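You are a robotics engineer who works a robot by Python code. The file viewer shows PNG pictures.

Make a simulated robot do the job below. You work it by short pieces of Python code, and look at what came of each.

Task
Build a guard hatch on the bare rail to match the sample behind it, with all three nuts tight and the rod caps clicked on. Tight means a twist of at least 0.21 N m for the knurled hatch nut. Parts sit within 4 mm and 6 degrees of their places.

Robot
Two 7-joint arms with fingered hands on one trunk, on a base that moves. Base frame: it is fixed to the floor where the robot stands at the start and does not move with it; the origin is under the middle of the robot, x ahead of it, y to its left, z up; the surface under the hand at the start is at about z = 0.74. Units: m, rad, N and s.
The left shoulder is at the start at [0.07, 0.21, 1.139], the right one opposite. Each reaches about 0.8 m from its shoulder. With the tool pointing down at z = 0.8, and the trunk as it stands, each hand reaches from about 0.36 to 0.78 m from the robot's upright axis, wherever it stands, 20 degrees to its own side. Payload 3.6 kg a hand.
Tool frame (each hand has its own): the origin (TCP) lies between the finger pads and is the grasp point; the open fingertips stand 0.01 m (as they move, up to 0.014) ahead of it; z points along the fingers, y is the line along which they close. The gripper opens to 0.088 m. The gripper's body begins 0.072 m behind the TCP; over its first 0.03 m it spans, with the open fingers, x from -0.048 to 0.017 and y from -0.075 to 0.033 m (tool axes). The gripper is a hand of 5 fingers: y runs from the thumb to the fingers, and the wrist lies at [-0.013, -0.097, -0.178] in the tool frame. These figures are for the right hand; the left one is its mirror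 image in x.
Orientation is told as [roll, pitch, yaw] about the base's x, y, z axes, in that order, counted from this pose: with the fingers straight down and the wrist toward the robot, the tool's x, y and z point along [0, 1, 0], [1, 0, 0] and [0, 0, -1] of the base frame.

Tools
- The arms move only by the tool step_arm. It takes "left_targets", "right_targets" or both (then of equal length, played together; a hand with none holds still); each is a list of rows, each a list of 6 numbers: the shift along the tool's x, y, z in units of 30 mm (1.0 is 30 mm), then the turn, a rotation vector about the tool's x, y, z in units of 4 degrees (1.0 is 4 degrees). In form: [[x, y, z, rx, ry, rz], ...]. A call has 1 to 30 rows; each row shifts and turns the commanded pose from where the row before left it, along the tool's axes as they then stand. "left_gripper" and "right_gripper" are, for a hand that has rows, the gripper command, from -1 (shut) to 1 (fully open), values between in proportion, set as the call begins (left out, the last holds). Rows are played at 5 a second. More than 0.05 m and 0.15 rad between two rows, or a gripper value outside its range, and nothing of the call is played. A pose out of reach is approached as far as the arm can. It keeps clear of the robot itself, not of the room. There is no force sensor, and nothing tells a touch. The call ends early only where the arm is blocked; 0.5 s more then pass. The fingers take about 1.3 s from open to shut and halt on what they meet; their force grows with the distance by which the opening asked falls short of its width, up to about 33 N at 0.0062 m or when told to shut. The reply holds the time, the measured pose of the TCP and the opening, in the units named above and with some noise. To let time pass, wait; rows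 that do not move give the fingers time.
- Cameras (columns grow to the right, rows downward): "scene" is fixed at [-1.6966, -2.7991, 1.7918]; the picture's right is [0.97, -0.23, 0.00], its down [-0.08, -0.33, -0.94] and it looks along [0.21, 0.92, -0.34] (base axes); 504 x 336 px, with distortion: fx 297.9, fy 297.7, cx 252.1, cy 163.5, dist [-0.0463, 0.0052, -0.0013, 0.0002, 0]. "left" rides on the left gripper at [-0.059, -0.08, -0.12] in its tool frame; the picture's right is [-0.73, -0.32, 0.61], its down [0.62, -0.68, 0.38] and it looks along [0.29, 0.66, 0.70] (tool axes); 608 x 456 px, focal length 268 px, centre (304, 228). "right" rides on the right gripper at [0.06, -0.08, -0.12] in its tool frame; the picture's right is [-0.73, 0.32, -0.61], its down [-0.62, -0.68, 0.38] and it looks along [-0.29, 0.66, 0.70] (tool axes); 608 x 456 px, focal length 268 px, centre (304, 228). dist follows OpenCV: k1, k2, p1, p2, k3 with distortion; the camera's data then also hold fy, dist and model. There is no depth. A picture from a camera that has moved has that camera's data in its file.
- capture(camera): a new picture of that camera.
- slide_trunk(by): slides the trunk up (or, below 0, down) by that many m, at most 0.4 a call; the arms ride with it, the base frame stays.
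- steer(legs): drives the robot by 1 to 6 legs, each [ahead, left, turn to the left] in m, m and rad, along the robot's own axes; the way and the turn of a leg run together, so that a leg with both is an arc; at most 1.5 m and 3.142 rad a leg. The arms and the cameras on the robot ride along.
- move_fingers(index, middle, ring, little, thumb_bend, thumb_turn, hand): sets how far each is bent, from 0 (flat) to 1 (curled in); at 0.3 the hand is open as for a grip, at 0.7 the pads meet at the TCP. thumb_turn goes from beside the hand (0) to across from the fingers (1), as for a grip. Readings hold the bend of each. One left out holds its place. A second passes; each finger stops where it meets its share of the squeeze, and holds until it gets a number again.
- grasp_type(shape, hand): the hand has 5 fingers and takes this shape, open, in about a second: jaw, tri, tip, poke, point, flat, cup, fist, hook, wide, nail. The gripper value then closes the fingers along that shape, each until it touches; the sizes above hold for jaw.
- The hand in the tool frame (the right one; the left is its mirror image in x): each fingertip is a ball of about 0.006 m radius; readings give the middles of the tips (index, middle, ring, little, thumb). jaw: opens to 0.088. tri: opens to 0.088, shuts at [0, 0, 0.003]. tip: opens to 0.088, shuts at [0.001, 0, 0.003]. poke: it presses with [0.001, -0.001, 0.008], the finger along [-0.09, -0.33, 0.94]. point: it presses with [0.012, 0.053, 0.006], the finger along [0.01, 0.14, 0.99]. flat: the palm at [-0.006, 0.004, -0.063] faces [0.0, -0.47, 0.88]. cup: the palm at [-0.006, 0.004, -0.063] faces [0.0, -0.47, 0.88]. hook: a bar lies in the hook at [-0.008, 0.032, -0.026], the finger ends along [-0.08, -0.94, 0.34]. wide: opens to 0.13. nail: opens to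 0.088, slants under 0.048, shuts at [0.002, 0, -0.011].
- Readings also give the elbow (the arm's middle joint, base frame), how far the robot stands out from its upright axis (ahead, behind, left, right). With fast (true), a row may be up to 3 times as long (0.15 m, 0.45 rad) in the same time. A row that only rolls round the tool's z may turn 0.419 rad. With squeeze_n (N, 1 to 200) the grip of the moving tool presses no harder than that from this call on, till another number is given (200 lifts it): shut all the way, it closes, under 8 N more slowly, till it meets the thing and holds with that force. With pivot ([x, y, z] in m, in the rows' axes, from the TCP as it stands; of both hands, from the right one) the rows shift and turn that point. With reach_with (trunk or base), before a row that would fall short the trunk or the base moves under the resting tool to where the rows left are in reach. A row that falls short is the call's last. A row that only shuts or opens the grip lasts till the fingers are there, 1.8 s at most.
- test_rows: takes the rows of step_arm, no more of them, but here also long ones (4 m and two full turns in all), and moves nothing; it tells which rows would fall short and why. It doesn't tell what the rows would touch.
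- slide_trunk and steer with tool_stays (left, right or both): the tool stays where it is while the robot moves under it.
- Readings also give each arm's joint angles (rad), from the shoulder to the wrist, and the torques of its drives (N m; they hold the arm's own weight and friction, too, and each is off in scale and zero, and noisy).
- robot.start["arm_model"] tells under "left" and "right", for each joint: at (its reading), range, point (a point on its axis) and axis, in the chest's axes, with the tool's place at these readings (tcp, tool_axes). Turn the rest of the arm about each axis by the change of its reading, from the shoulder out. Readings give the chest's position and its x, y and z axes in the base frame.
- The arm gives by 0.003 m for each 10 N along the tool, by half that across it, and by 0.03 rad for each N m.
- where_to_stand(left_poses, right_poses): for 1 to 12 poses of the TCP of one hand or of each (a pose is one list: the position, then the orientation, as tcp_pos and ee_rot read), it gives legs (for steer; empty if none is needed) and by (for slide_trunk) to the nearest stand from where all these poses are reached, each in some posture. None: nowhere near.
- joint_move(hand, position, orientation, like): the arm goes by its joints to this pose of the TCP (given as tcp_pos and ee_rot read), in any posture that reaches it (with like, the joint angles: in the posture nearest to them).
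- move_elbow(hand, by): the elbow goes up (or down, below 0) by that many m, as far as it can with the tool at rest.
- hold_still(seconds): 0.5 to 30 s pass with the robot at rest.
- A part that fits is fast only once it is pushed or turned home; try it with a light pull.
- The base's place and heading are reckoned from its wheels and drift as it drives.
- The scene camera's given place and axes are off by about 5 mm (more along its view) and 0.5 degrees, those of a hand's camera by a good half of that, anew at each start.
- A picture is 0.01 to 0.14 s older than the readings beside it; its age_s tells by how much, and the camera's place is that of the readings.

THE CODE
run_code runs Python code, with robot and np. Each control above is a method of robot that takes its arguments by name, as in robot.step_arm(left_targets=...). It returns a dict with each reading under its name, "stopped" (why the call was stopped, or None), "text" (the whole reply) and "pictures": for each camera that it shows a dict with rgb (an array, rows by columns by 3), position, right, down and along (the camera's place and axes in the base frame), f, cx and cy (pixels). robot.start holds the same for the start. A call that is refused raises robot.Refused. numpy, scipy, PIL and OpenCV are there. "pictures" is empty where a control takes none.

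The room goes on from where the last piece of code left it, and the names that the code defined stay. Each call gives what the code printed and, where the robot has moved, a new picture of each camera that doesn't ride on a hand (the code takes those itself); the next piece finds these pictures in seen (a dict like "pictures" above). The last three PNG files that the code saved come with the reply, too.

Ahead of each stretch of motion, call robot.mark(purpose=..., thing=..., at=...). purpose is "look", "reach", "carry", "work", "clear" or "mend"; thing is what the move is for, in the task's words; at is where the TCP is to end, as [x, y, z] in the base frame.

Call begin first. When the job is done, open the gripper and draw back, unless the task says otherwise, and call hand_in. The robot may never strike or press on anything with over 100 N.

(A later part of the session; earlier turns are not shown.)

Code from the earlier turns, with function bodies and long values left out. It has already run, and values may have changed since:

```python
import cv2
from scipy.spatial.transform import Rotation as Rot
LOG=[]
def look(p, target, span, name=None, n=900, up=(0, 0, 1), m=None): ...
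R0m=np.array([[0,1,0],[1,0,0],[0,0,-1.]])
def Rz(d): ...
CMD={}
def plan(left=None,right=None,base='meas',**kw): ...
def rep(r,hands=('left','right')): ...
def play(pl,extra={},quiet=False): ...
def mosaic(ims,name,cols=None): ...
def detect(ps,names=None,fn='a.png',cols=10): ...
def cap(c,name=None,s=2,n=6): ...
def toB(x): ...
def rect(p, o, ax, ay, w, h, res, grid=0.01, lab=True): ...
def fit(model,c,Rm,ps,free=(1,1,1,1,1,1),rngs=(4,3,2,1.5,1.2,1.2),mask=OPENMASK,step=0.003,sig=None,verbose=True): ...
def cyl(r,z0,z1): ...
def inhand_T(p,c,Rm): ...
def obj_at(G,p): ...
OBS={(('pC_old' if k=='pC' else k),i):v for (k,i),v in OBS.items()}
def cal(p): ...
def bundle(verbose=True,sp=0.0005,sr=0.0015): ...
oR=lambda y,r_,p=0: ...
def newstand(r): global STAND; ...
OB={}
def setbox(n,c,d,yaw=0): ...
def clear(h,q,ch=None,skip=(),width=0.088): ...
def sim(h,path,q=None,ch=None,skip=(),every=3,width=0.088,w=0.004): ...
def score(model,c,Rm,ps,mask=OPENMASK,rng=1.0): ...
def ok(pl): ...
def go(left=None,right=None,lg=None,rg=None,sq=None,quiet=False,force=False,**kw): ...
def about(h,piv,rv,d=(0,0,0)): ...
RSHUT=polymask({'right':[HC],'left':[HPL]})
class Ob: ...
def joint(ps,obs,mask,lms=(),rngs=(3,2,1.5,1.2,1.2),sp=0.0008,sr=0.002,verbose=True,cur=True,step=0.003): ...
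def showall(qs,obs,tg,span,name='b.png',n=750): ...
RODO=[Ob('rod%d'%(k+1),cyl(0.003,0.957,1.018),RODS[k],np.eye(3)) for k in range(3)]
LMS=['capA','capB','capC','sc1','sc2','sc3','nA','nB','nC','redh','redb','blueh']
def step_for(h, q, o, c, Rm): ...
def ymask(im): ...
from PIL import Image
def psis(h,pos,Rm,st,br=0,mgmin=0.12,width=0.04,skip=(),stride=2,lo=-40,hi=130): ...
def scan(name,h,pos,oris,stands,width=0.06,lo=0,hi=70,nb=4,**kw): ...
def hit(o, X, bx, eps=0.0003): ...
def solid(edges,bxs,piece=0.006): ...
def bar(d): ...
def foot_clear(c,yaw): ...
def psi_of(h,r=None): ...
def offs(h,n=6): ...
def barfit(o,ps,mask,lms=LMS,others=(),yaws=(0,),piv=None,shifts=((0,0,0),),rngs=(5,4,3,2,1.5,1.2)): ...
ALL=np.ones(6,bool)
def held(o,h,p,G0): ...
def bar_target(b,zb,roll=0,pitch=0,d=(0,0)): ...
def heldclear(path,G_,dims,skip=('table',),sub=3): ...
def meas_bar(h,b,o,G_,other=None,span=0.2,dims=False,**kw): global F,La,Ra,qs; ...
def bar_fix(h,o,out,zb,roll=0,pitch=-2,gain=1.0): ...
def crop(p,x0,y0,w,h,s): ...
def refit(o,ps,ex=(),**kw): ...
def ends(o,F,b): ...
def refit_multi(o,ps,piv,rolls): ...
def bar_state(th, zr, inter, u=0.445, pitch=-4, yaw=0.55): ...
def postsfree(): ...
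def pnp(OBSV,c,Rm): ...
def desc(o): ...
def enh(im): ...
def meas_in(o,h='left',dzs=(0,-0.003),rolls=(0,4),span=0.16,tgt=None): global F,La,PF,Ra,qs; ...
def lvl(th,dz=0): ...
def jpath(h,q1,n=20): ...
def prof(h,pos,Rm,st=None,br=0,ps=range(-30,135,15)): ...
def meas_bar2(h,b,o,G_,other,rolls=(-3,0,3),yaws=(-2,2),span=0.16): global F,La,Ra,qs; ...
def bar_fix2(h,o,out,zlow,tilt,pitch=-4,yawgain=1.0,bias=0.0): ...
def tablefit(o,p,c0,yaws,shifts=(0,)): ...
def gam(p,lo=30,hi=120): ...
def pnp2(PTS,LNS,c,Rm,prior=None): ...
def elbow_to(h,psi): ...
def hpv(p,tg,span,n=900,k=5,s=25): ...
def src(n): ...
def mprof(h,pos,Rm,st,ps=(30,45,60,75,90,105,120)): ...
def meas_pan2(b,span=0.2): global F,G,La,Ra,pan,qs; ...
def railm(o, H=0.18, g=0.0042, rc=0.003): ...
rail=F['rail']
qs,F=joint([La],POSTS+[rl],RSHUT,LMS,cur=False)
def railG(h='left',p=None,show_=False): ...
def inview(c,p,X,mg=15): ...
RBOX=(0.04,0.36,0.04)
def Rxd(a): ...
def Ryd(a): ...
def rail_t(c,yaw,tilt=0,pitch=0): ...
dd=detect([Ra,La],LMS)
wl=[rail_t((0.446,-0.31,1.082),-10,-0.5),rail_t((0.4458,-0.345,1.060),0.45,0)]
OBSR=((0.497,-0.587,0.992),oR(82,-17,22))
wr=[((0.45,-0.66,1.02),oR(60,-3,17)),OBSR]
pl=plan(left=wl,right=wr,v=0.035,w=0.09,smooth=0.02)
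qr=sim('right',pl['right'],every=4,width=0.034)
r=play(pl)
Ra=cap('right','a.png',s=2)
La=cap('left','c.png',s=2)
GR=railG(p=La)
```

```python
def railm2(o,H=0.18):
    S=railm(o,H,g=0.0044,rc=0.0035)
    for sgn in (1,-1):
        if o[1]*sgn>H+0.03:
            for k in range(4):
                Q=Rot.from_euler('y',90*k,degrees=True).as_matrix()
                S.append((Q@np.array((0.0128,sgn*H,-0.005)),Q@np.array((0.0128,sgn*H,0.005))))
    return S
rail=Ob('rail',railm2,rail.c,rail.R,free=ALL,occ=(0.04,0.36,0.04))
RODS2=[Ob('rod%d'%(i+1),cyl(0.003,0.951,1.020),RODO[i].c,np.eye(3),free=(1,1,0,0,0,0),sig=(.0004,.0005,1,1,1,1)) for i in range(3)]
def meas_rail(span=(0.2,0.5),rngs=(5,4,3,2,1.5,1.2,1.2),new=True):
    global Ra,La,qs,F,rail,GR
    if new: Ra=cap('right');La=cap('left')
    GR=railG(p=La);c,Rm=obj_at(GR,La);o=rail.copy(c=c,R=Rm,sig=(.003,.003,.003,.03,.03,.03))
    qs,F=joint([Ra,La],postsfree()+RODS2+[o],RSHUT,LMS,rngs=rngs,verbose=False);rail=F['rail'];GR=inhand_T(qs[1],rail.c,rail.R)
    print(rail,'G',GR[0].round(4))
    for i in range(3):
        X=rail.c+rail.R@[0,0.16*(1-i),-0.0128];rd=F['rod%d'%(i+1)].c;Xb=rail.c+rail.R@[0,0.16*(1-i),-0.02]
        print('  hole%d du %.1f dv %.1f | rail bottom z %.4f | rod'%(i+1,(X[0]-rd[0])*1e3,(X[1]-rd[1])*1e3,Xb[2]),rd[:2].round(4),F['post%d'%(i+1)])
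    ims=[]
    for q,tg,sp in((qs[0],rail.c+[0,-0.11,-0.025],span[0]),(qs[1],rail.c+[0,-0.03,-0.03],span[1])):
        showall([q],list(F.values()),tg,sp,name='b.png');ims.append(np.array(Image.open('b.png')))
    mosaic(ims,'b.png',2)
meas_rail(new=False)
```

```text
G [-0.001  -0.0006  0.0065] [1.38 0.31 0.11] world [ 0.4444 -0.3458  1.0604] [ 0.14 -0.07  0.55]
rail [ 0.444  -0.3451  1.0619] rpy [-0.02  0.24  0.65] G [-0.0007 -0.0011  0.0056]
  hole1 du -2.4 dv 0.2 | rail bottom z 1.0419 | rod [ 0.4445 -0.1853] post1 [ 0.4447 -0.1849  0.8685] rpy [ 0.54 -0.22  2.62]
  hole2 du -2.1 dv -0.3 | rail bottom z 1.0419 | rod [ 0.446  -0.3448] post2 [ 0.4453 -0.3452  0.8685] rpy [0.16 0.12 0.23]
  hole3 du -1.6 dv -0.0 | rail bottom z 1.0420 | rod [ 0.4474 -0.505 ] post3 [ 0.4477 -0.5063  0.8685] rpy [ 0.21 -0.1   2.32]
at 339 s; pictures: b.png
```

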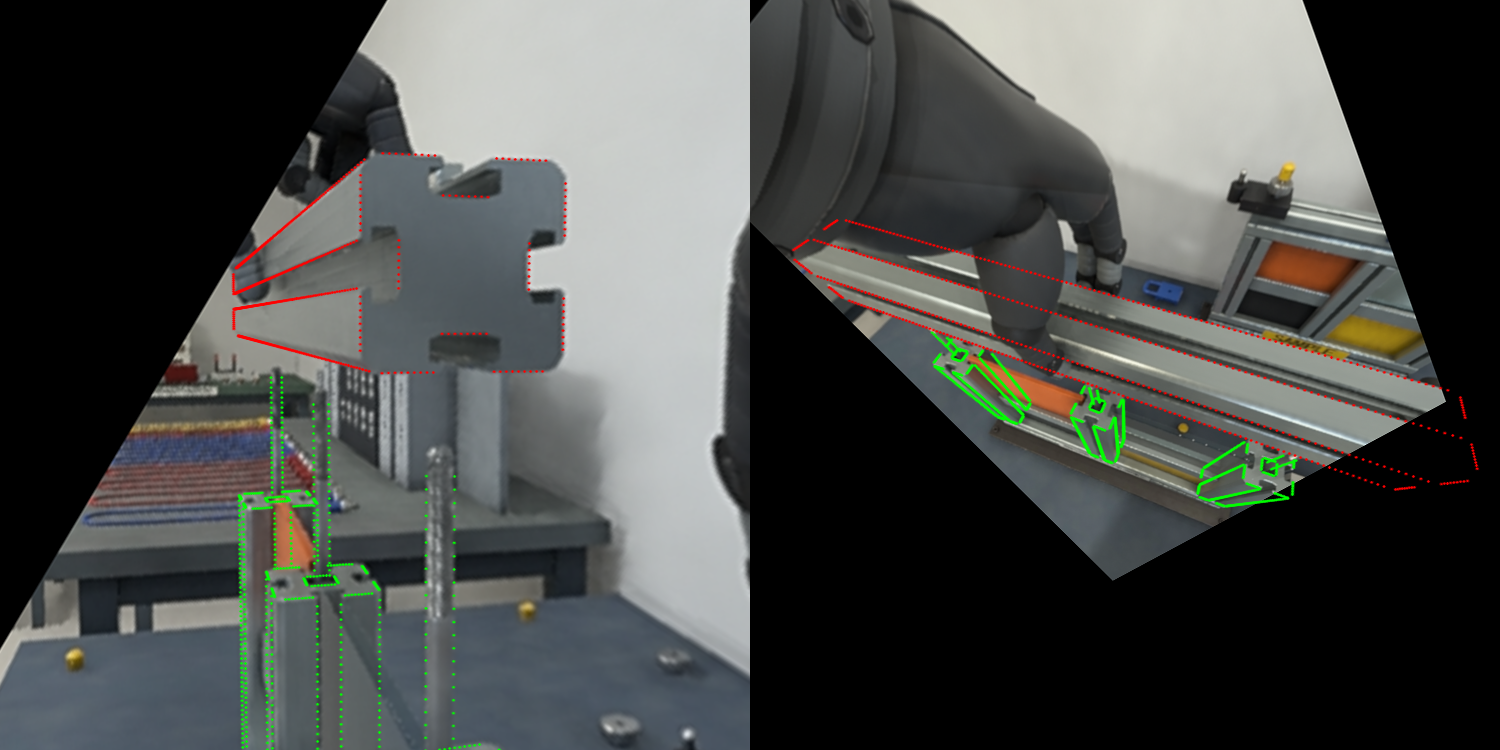

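```python
def rail_target(zb,tilt=0,d=(0,0)):
    P_=np.array([F['rod%d'%i].c for i in(1,2,3)]);m=P_.mean(0);yaw=np.degrees(np.arctan2(P_[2,0]-P_[0,0],P_[0,1]-P_[2,1]))
    return np.array([m[0]+d[0],m[1]+d[1],zb+0.02]),Rz(yaw)@Rxd(tilt)
a=step_for('left',qs[1],rail,*rail_target(1.029));print(a[0]-CMD['left'][0])
go(left=[a],base='cmd',n=3)
meas_rail()
```

```text
[ 0.0019  0.     -0.0129]
left [ 0.4469 -0.3446  1.0518]  err mm [-0.8 -0.7 -1.9] deg [-0.14 -0.06 -0.11] w 0.0328 q [ 1.27  0.37 -1.74  1.7   0.56 -1.26  1.59] tq [14.3  0.6  5.6  0.4 -0.5  0.2 -0. ]
t 340.3 stopped None chest [-0.0834 -0.3565  1.3988]
G [-0.0007 -0.0004  0.0067] [1.16 0.49 0.11] world [ 0.4466 -0.3454  1.0451] [ 0.04 -0.25  0.06]
rail [ 0.4461 -0.3451  1.0483] rpy [-0.19 -0.06  0.06] G [-0.0005 -0.001   0.0057]
  hole1 du 1.4 dv 0.2 | rail bottom z 1.0278 | rod [ 0.4445 -0.1853] post1 [ 0.4444 -0.1862  0.8685] rpy [-0.05  0.02  2.32]
  hole2 du 0.0 dv -0.4 | rail bottom z 1.0283 | rod [ 0.4461 -0.3448] post2 [ 0.4454 -0.3457  0.8685] rpy [-0.24  0.15 -0.12]
  hole3 du -1.1 dv -0.1 | rail bottom z 1.0288 | rod [ 0.4474 -0.505 ] post3 [ 0.4478 -0.5063  0.8685] rpy [ 0.16 -0.11  2.21]
at 340 s; pictures: scene, b.png
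```

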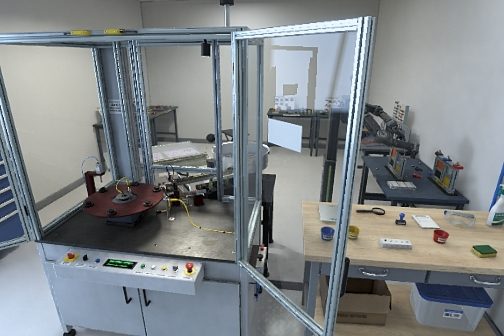

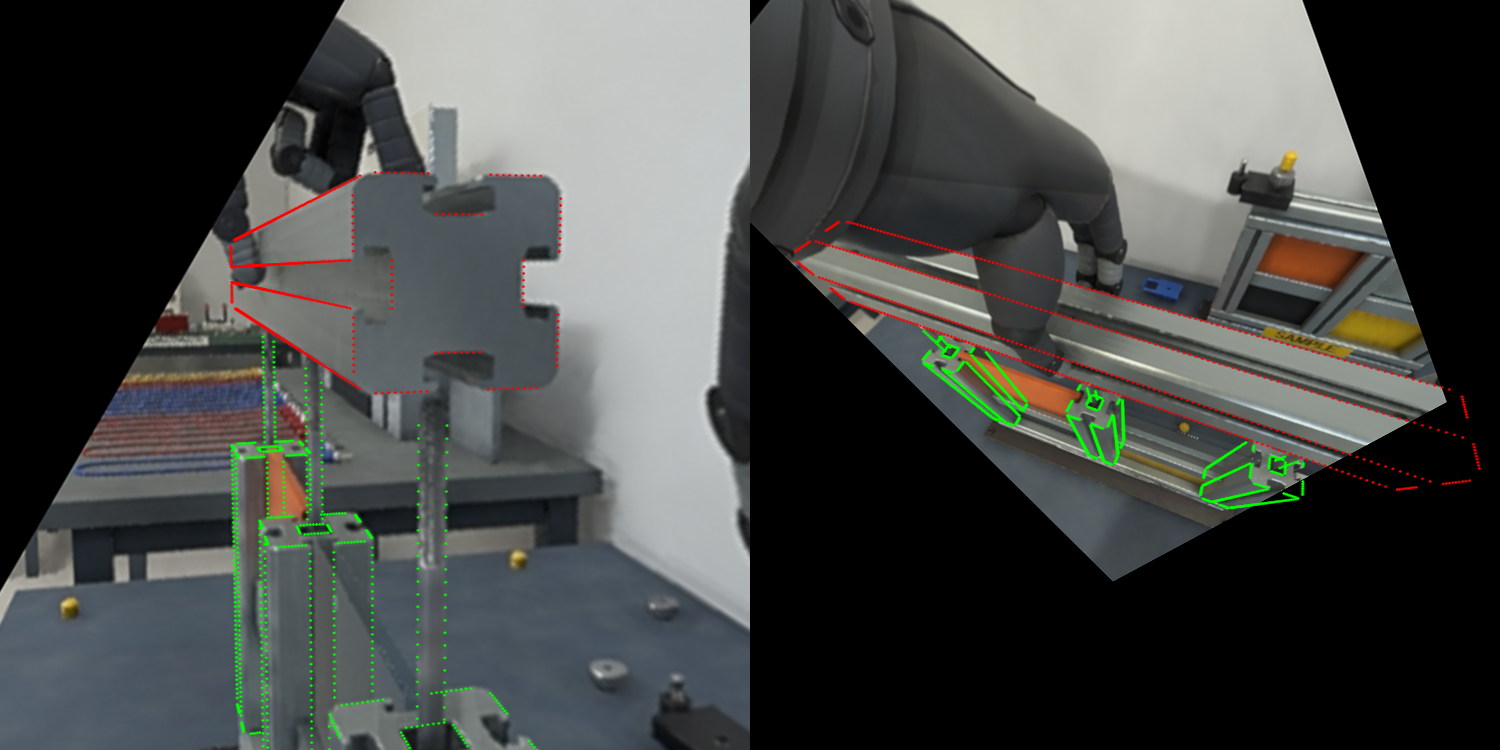

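```python
a=step_for('left',qs[1],rail,*rail_target(1.026));print(a[0]-CMD['left'][0])
go(left=[a],base='cmd',n=2)
meas_rail()
```

```text
[-0.0001  0.     -0.0023]
left [ 0.4471 -0.345   1.0507]  err mm [-0.6 -1.2 -0.7] deg [-0.36 -0.17 -0.06] w 0.0299 q [ 1.28  0.37 -1.76  1.69  0.57 -1.25  1.61] tq [14.3  1.4  5.7  1.  -0.6 -0.1 -0. ]
t 341.3 stopped None chest [-0.0831 -0.3573  1.4009]
G [-0.0005 -0.0017  0.0048] [-0.08  0.55 -1.11] world [ 0.4455 -0.3456  1.046 ] [-1.22 -0.25 -0.67]
rail [ 0.4461 -0.3437  1.0444] rpy [ 0.28 -0.34  0.12] G [ 0.0012 -0.0009  0.0065]
  hole1 du 1.3 dv 1.7 | rail bottom z 1.0252 | rod [ 0.4446 -0.1853] post1 [ 0.4446 -0.1862  0.8685] rpy [ 0.03 -0.04  2.43]
  hole2 du 0.1 dv 1.2 | rail bottom z 1.0244 | rod [ 0.4461 -0.3448] post2 [ 0.4455 -0.3457  0.8685] rpy [-0.11  0.09 -0.21]
  hole3 du -0.8 dv 1.6 | rail bottom z 1.0237 | rod [ 0.4474 -0.5052] post3 [ 0.4478 -0.5065  0.8685] rpy [ 0.15 -0.1   2.35]
at 341 s; pictures: scene, b.png
```

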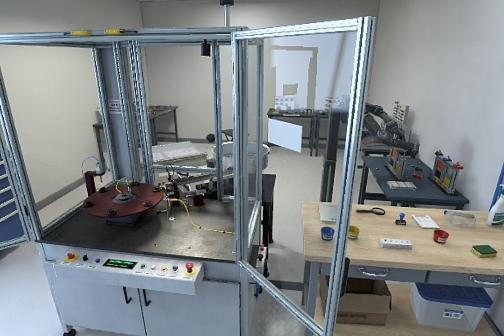

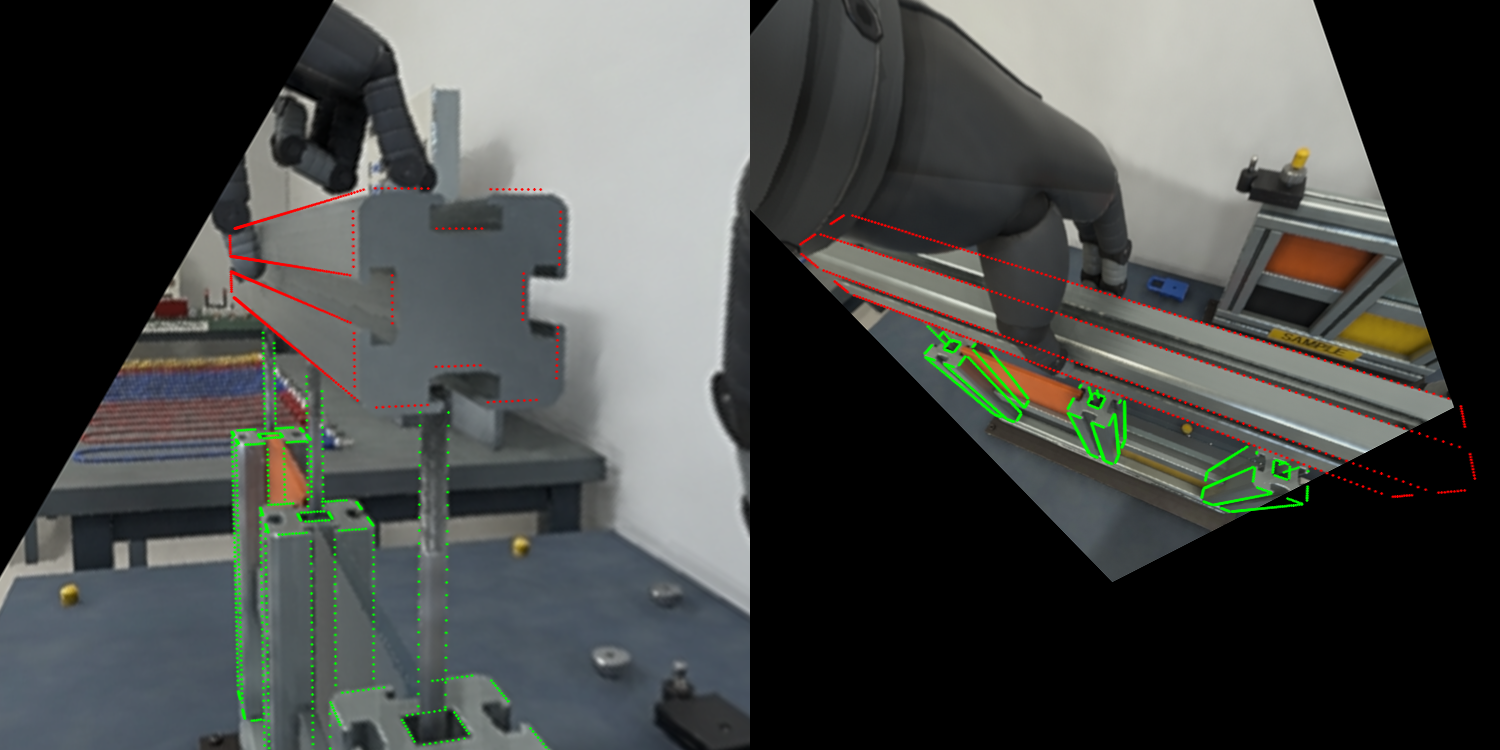

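```python
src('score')
GR=(np.array([-0.0005,-0.001,0.0058]),R0m.T@Rot.from_euler('xyz',[1.15,0.45,0.1],degrees=True).as_matrix())
def meas_rail(span=(0.16,0.45),new=True,starts=((0,0),(0.8,0),(-0.8,0),(0,0.6),(0,-0.6)),held_=True):
    global Ra,La,qs,F,rail,GR
    if new: Ra=cap('right');La=cap('left')
    c,Rm=obj_at(GR,La) if held_ else (rail.c,rail.R)
    q0,F0=joint([Ra,La],postsfree()+RODS2+[rail.copy(c=c,R=Rm,free=(0,)*6,w=None) if False else Ob('rail',lambda o:[],c,Rm,occ=rail.occ)],RSHUT,LMS,rngs=(2.5,1.5),verbose=False)
    best=[]
    for t,y in starts:
        c1,R1=fit(railm2,c,Rz(y)@Rm@Rxd(t),q0,mask=RSHUT,rngs=(3,2,1.5,1.2),verbose=False)[:2];best.append((score(railm2,c1,R1,q0,mask=RSHUT),c1,R1))
    best.sort(key=lambda x:-x[0]);print([round(b[0]) for b in best])
    o=rail.copy(c=best[0][1],R=best[0][2],sig=(.003,.003,.003,.03,.03,.03))
    qs,F=joint([Ra,La],postsfree()+RODS2+[o],RSHUT,LMS,rngs=(2.5,2,1.5,1.2,1.2),verbose=False);rail=F['rail']
    if held_: GR=inhand_T(qs[1],rail.c,rail.R)
    print(rail,'G',GR[0].round(4),Rot.from_matrix(R0m@GR[1]).as_euler('xyz',degrees=True).round(2))
    for i in range(3):
        X=rail.c+rail.R@[0,0.16*(1-i),-0.0128];rd=F['rod%d'%(i+1)].c;Xb=rail.c+rail.R@[0,0.16*(1-i),-0.02]
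        print('  hole%d du %.1f dv %.1f | rail bottom z %.4f | rod'%(i+1,(X[0]-rd[0])*1e3,(X[1]-rd[1])*1e3,Xb[2]),rd[:2].round(4),F['post%d'%(i+1)])
    ims=[]
    for q,tg,sp in((qs[0],rail.c+[0,-0.11,-0.015],span[0]),(qs[1],rail.c+[0,-0.03,-0.03],span[1])):
        showall([q],list(F.values()),tg,sp,name='b.png');ims.append(np.array(Image.open('b.png')))
    mosaic(ims,'b.png',2)
meas_rail(new=False)
```

```text
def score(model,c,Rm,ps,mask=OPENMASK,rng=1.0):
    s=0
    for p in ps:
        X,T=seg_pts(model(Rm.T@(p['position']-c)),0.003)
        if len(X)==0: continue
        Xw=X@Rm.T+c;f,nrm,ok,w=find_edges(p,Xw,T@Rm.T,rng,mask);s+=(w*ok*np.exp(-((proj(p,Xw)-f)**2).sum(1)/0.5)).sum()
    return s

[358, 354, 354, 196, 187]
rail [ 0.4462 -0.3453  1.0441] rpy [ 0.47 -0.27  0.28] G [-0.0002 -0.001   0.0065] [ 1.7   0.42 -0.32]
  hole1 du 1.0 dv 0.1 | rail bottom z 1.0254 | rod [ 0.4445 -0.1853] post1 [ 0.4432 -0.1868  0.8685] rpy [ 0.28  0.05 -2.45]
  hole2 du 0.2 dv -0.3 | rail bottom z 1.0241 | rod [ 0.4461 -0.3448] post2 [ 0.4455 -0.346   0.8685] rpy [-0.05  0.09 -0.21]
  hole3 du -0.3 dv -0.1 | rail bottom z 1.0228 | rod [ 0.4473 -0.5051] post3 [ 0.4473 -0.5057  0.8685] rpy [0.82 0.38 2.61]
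at 341 s; pictures: b.png
```

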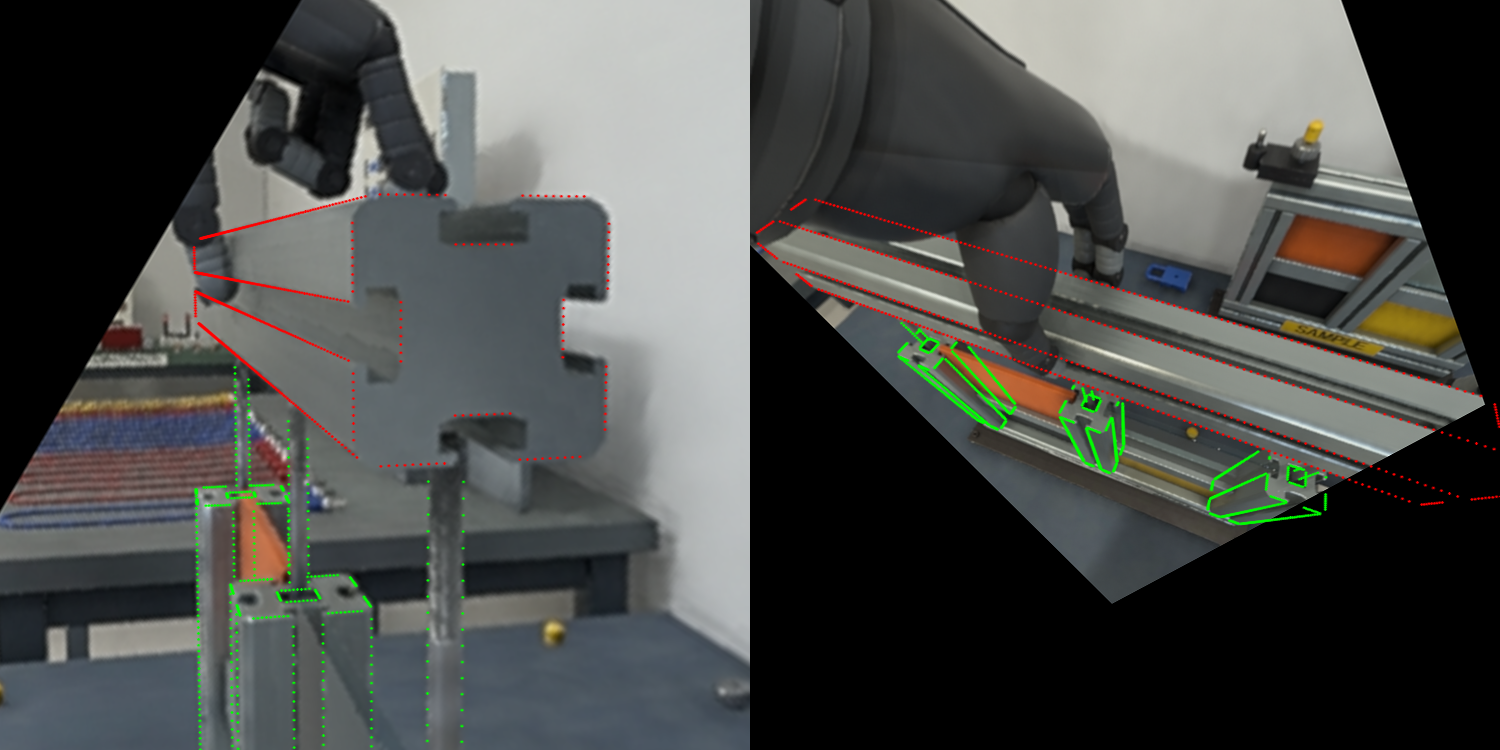

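```python
p0,R0_=CMD['left'];R1=Rz(0.15)@R0_
go(left=[(p0+[-0.0002,0.0002,-0.0105],R1,0.003)],base='cmd',ease=False)
meas_rail()
```

```text
left [ 0.4472 -0.345   1.0396]  err mm [-0.2 -1.3 -1.2] deg [ 0.25 -0.02  0.23] w 0.0318 q [ 1.26  0.35 -1.77  1.66  0.55 -1.25  1.61] tq [15.4  0.1  5.8  0.7 -0.4 -0.   0. ]
t 343.0 stopped None chest [-0.083  -0.3573  1.4009]
[369, 369, 369, 369, 369]
rail [ 0.4454 -0.3463  1.034 ] rpy [0.9  0.01 0.7 ] G [-0.001 -0.001  0.006] [ 1.49  0.5  -0.28]
  hole1 du -1.1 dv -0.8 | rail bottom z 1.0165 | rod [ 0.4446 -0.1854] post1 [ 0.4433 -0.186   0.8685] rpy [ 0.71  0.   -2.6 ]
  hole2 du -0.9 dv -1.4 | rail bottom z 1.0140 | rod [ 0.4462 -0.3447] post2 [ 0.4454 -0.3458  0.8685] rpy [ 0.17  0.16 -0.03]
  hole3 du -0.1 dv -0.9 | rail bottom z 1.0115 | rod [ 0.4474 -0.5052] post3 [ 0.4471 -0.5061  0.8685] rpy [0.49 0.38 0.96]
at 343 s; pictures: scene, b.png
```

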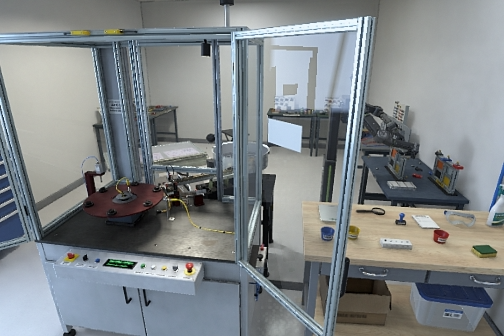

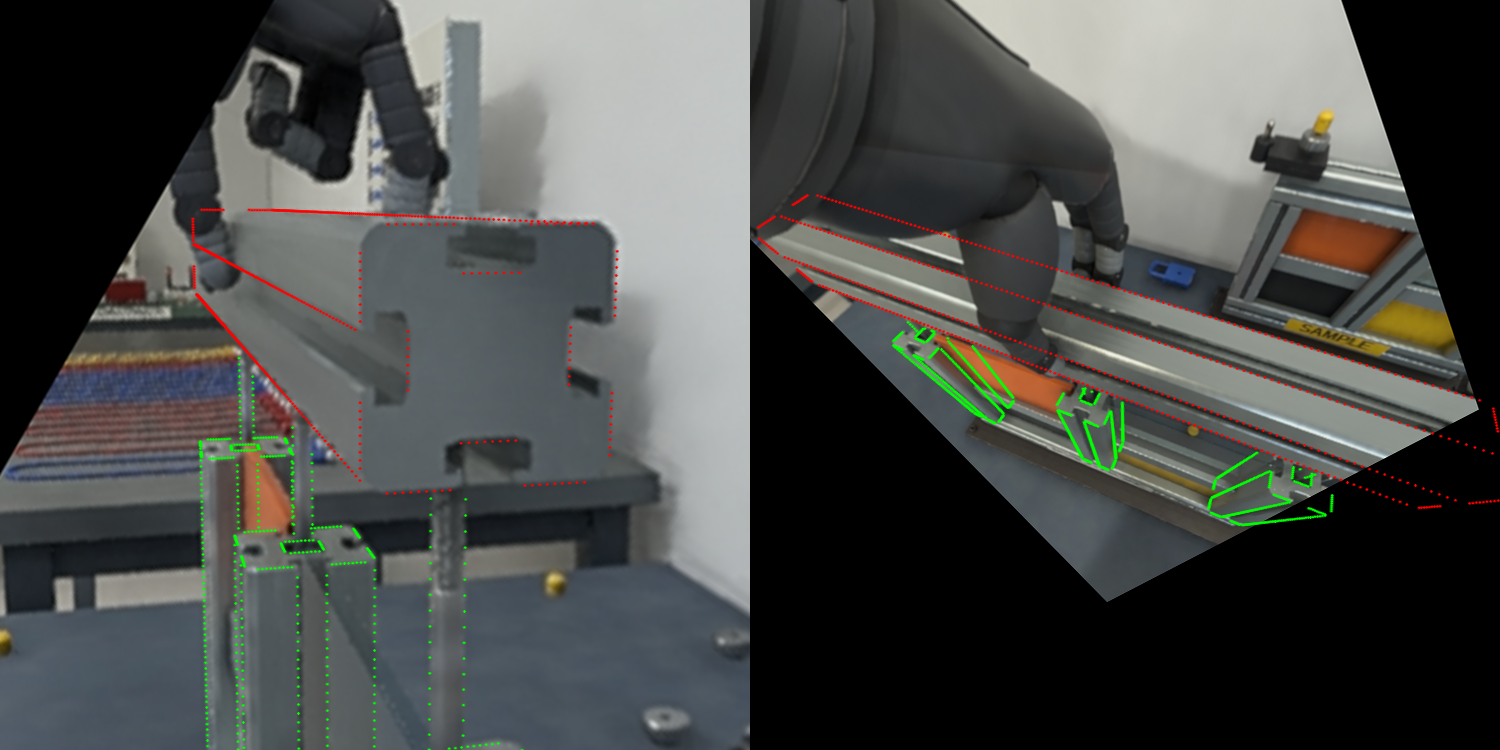

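```python
a=about('left',rail.c,(-0.7,0,0),(0.0003,0.0005,-0.010))
go(left=[(a[0],a[1],0.004)],base='cmd',ease=False)
meas_rail()
```

```text
left [ 0.4472 -0.3456  1.0303]  err mm [-0.5 -2.5 -0.6] deg [0.23 0.01 0.21] w 0.0304 q [ 1.24  0.36 -1.77  1.65  0.53 -1.22  1.62] tq [14.5  0.5  5.7  1.1 -0.6  0.  -0. ]
t 344.2 stopped None chest [-0.0832 -0.3573  1.4009]
[420, 420, 420, 420, 420]
rail [ 0.4466 -0.3445  1.0222] rpy [0.76 0.33 0.84] G [ 0.001  -0.0008  0.0067] [ 2.03  0.78 -0.12]
  hole1 du -0.4 dv 1.1 | rail bottom z 1.0043 | rod [ 0.4447 -0.1855] post1 [ 0.4432 -0.1888  0.8685] rpy [ 0.66 -0.03 -2.34]
  hole2 du 0.4 dv 0.1 | rail bottom z 1.0022 | rod [ 0.4461 -0.3445] post2 [ 0.4452 -0.3467  0.8685] rpy [0.42 0.07 0.19]
  hole3 du 1.6 dv 1.0 | rail bottom z 1.0001 | rod [ 0.4473 -0.5053] post3 [ 0.4473 -0.5057  0.8685] rpy [0.73 0.39 3.08]
at 344 s; pictures: scene, b.png
```

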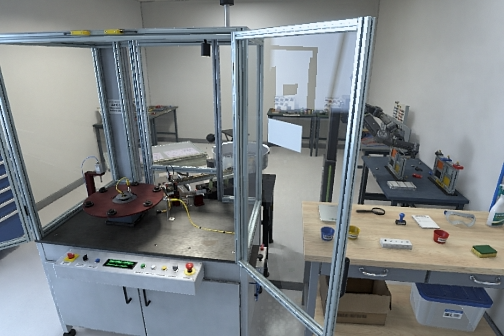

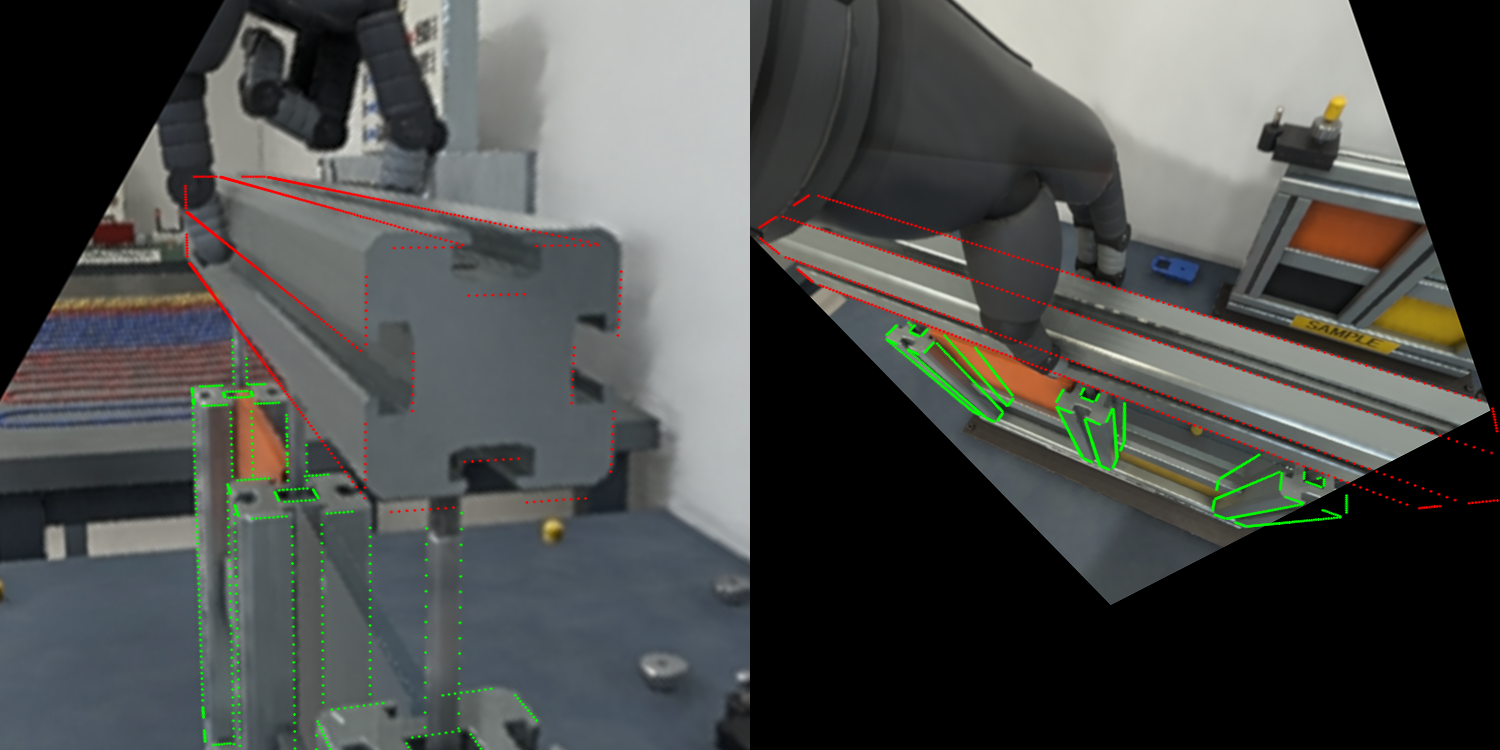

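```python
p0,R0_=CMD['left']
go(left=[(p0+[0,0.0003,-0.044],R0_,0.008)],base='cmd')
meas_rail(starts=((0,0),(0.8,0),(-0.8,0),(-0.4,0),(-1.4,0)))
```

```text
left [ 0.4471 -0.3434  0.9861]  err mm [-0.7 -0.7 -0.8] deg [0.22 0.01 0.13] w 0.0319 q [ 1.16  0.32 -1.8   1.54  0.46 -1.14  1.64] tq [14.7  0.5  5.2  1.  -0.5 -0.  -0. ]
t 347.4 stopped None chest [-0.0844 -0.3579  1.4021]
[316, 316, 315, 315, 311]
rail [ 0.4459 -0.3446  0.9803] rpy [0.48 0.24 0.86] G [-0.0011 -0.0009  0.0067] [ 1.82  0.8  -0.11]
  hole1 du -1.2 dv 1.0 | rail bottom z 0.9616 | rod [ 0.4446 -0.1855] post1 [ 0.4441 -0.1848  0.8685] rpy [-1.24  0.36  2.29]
  hole2 du -0.2 dv -0.0 | rail bottom z 0.9603 | rod [ 0.4461 -0.3444] post2 [ 0.4449 -0.3459  0.8685] rpy [ 0.31 -0.03 -0.67]
  hole3 du 0.8 dv 0.8 | rail bottom z 0.9590 | rod [ 0.4475 -0.5052] post3 [ 0.4468 -0.5064  0.8685] rpy [ 0.18 -0.03 -0.62]
at 347 s; pictures: scene, b.png
```

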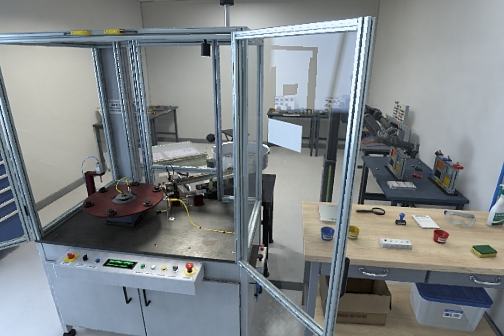

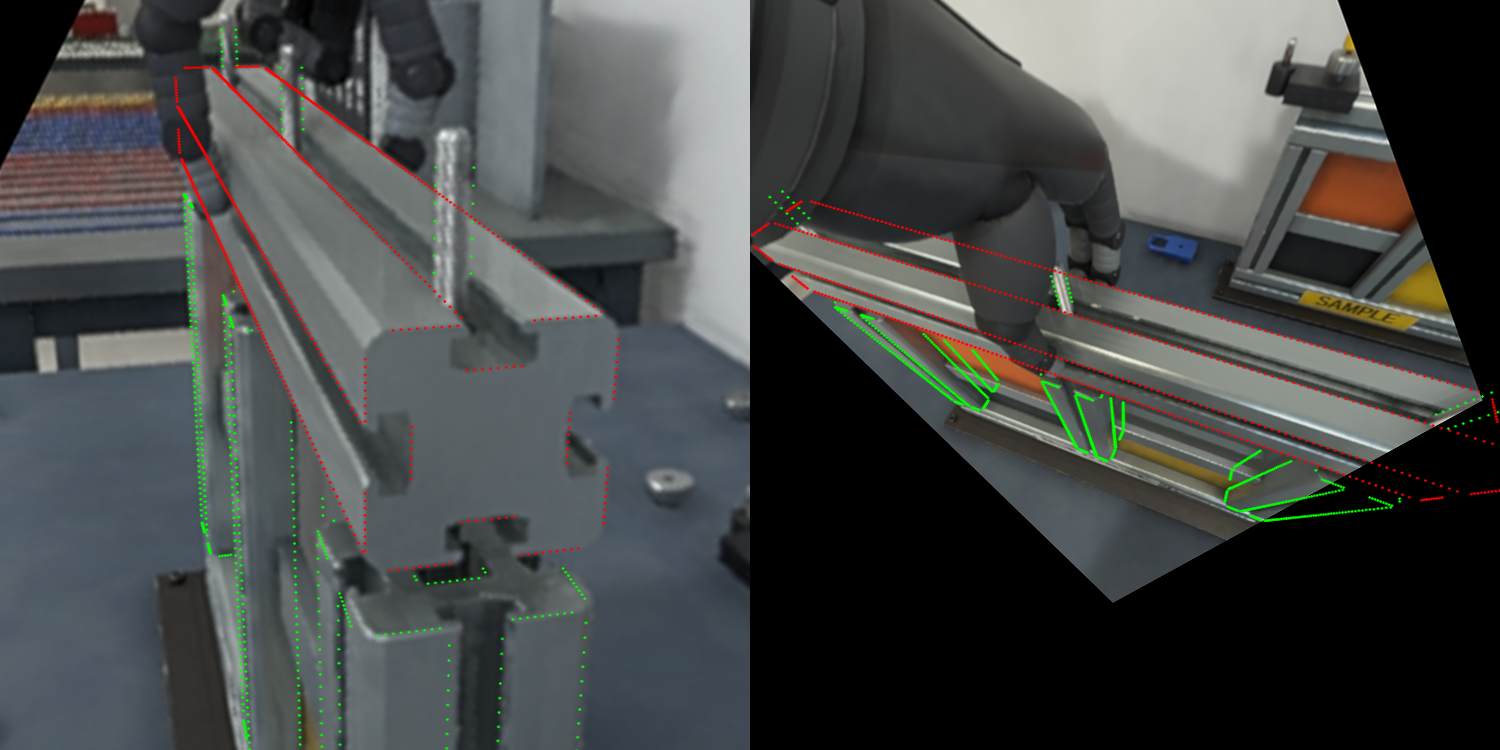

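```python
a=about('left',rail.c,(-0.3,0,-0.35),(0,0,-0.003))
go(left=[(a[0],a[1],0.003),(a[0]-[0,0,0.0095],a[1],0.003)],base='cmd',ease=False,smooth=0)
meas_rail(starts=((0,0),(0.8,0),(-0.8,0),(-0.4,0),(0.4,0)))
```

```text
left [ 0.4468 -0.3425  0.9732]  err mm [-1.   0.2 -1.1] deg [ 0.17  0.15 -0.04] w 0.0302 q [ 1.14  0.32 -1.8   1.51  0.44 -1.11  1.64] tq [13.7  0.6  4.8  1.2 -0.3 -0.  -0.1]
t 349.0 stopped None chest [-0.0845 -0.3578  1.4022]
[278, 278, 277, 276, 275]
rail [ 0.4458 -0.341   0.9662] rpy [-0.25  0.31  0.41] G [ 0.0021 -0.0008  0.0071] [1.53 0.76 0.14]
  hole1 du 0.1 dv 4.4 | rail bottom z 0.9455 | rod [ 0.4446 -0.1854] post1 [ 0.4437 -0.1862  0.8685] rpy [-0.36  0.23  1.33]
  hole2 du -0.4 dv 3.0 | rail bottom z 0.9462 | rod [ 0.4461 -0.3441] post2 [ 0.4454 -0.3446  0.8685] rpy [ 0.22 -0.14 -0.6 ]
  hole3 du -0.6 dv 4.6 | rail bottom z 0.9469 | rod [ 0.4475 -0.5056] post3 [ 0.4467 -0.5059  0.8685] rpy [0.16 0.12 1.94]
at 349 s; pictures: scene, b.png
```

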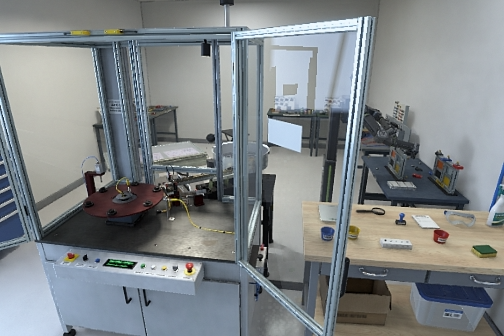

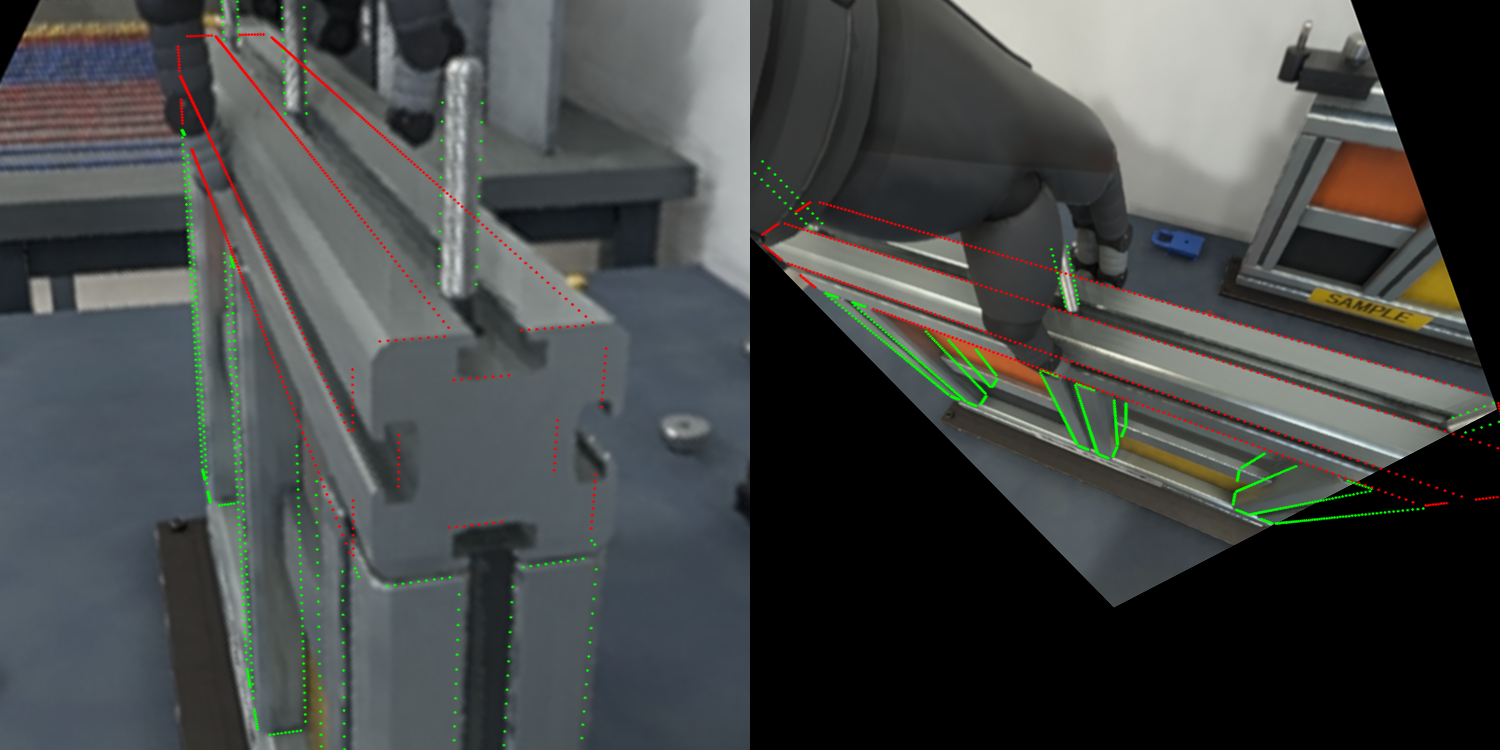

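```python
setbox('toprail',(0.446,-0.345,0.9685),(0.04,0.36,0.04),0.55)
def bestviews(X,n=4,mind=0.03,cams=('left','right'),ids=None,mg=25,maxtilt=90):
    X=np.array(X,float);b=[]
    for p in LOG:
        if p['cam'] not in cams or (ids and not ids(p['id'])): continue
        q=cal(p);d=X-q['position'];dist=np.linalg.norm(d)
        if d@q['along']<0.05 or not inview(p['cam'],q,X,mg): continue
        if np.degrees(np.arccos(-d[2]/dist))>maxtilt: continue
        b.append((d@q['along']*(d@q['along']/dist)**0.5*(1.25 if p['cam']=='left' else 1),p['id'],q))
    b.sort(key=lambda x:x[0]);o=[]
    for s,i,q in b:
        if any(np.linalg.norm(q['position']-z['position'])<mind for z in o): continue
        o.append(q)
        if len(o)==n: break
    return o
def sheet(X,span,n=6,name='a.png',px=420,cols=3,**kw):
    ims=[]
    for q in bestviews(X,n,**kw):
        im=look(q,X,span,n=px,up=(1e-3,0,1))['rgb'].copy();d=q['position']-X
        cv2.putText(im,'%d %s %s'%(q['id'],q['cam'][0],np.round(d,2)),(4,14),0,0.45,(255,255,0),1);ims.append(im)
    mosaic(ims,name,cols)
sheet(np.array((0.725,-0.205,0.752)),0.13,name='a.png',mind=0.06)
sheet(np.array((0.8128,-0.32,0.752)),0.13,name='b.png',mind=0.06)
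sheet(np.array((0.642,-0.41,0.752)),0.13,name='c.png',mind=0.06)
```

```text
at 349 s; pictures: a.png, b.png, c.png
```

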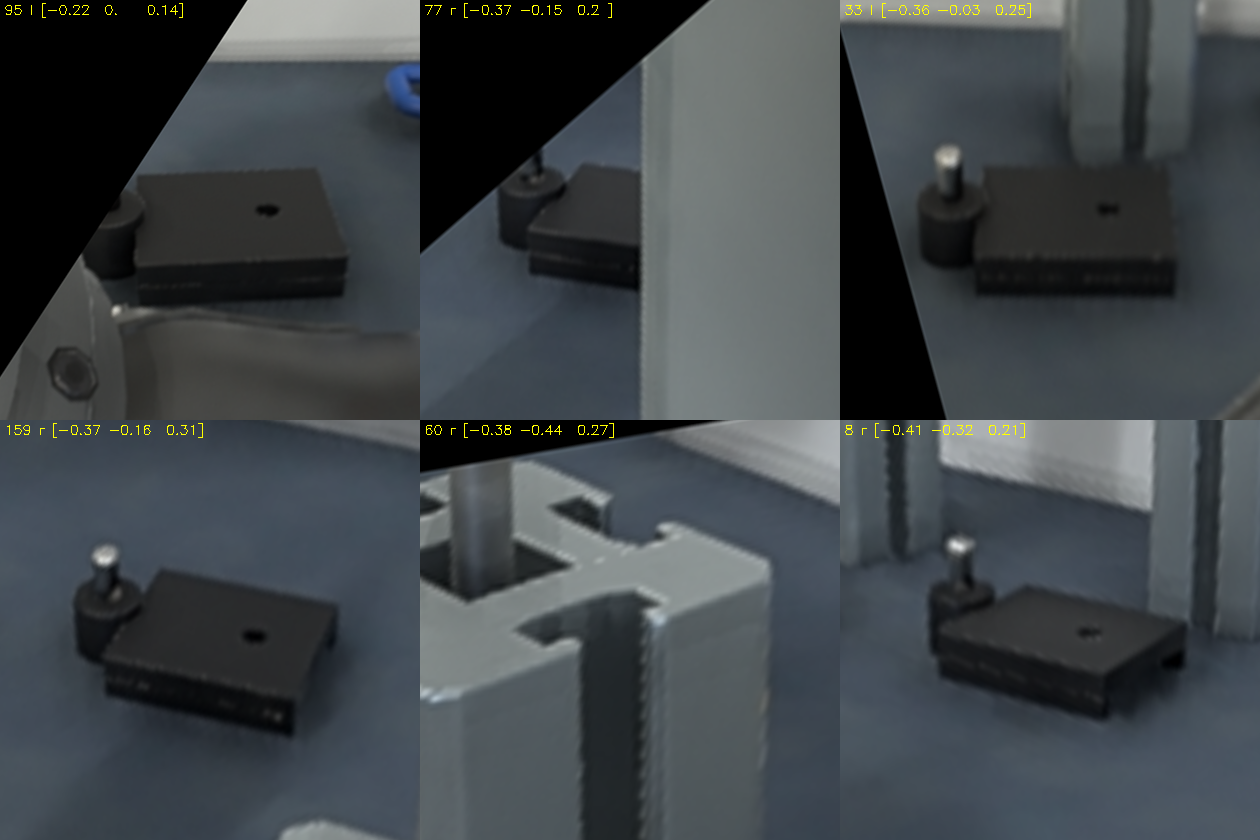

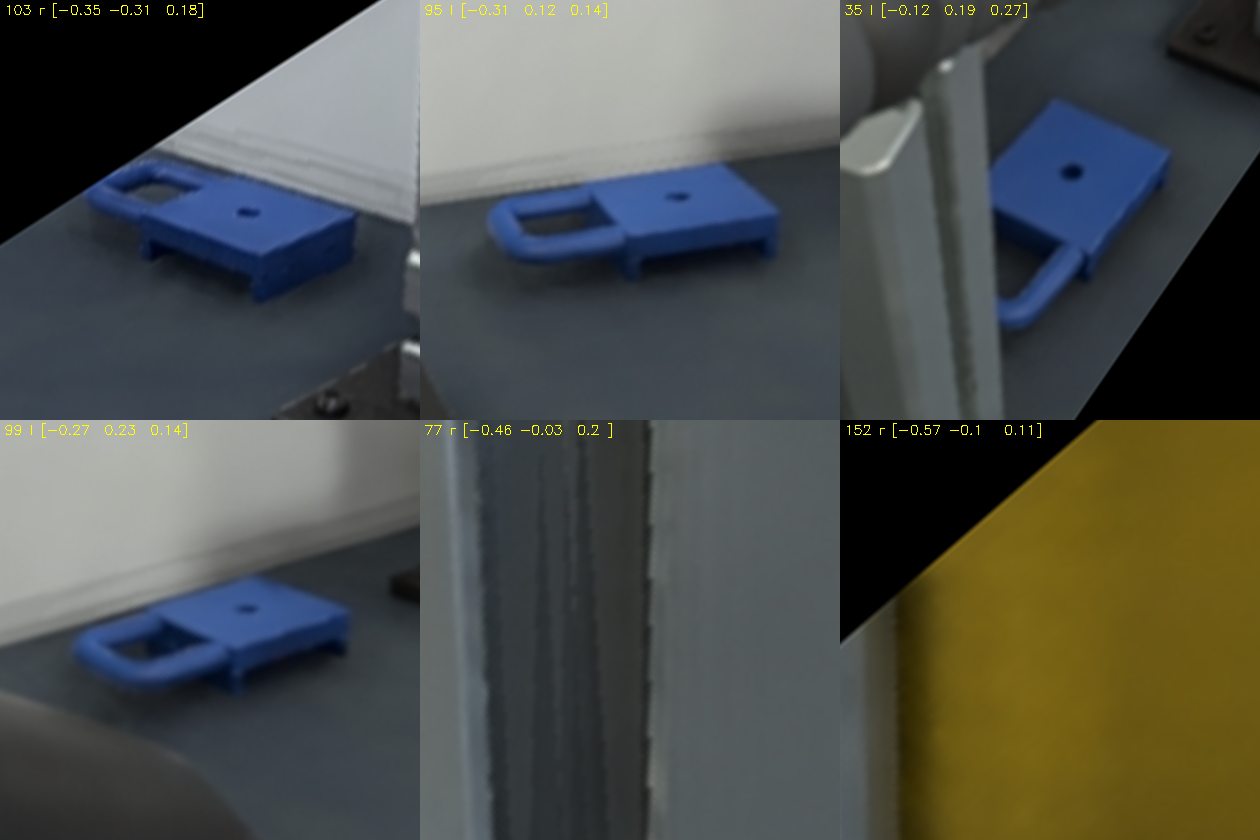

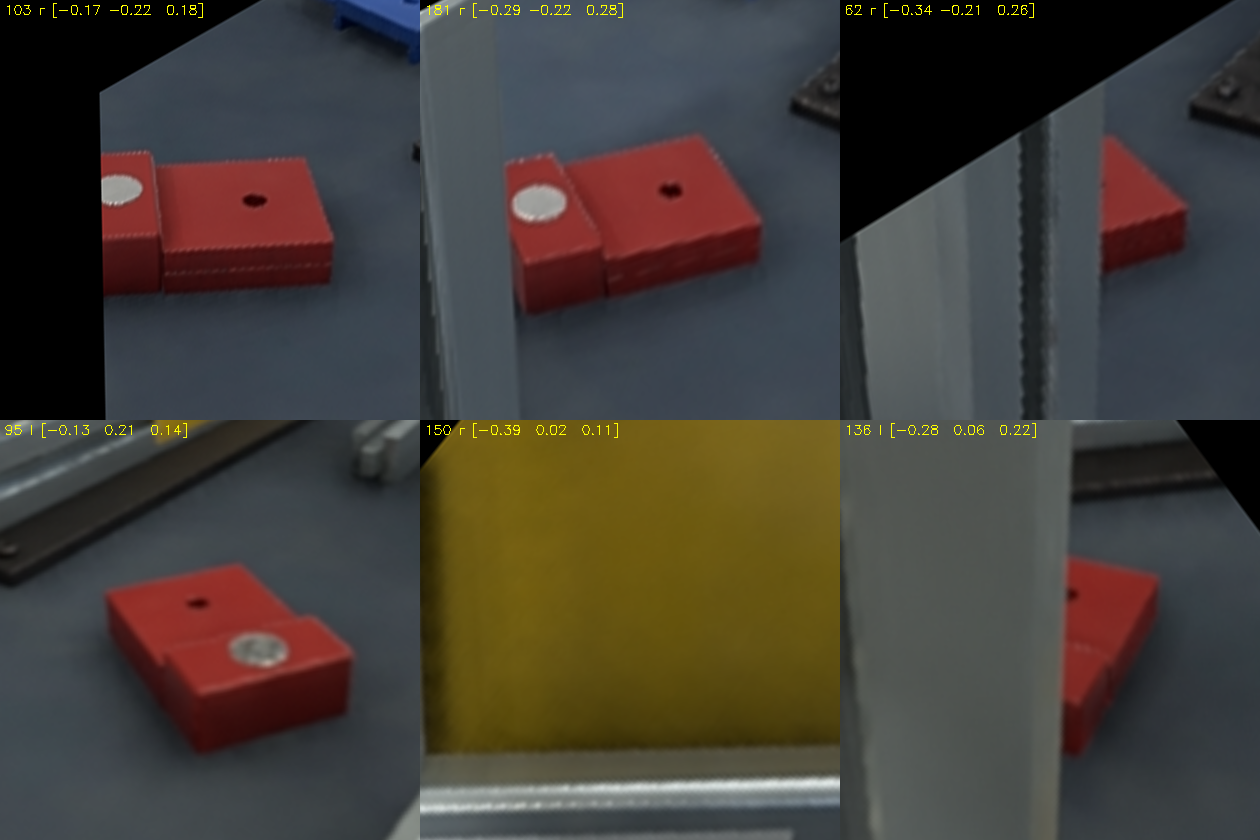

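```python
ims=[]
for X,ids in (((0.725,-0.205,0.7565),(95,159,33)),((0.8128,-0.32,0.7565),(103,95,35)),((0.642,-0.41,0.7565),(103,181,95))):
    for i in ids:
        ims.append(rect(cal(LOG[i]),X,(0,-1,0),(1,0,0),(-0.06,0.06),(-0.05,0.05),0.00025,grid=0.01))
mosaic(ims,'a.png',3)
sheet(np.array((0.777,-0.45,1.0)),0.14,name='b.png',mind=0.08)
ims=[]
for X in ((0.777,-0.612,1.0),(0.777,-0.775,1.0)):
    for q in bestviews(X,3,mind=0.08): ims.append(look(q,X,0.14,n=420)['rgb'])
mosaic(ims,'c.png',3)
```

```text
at 349 s; pictures: a.png, b.png, c.png
```

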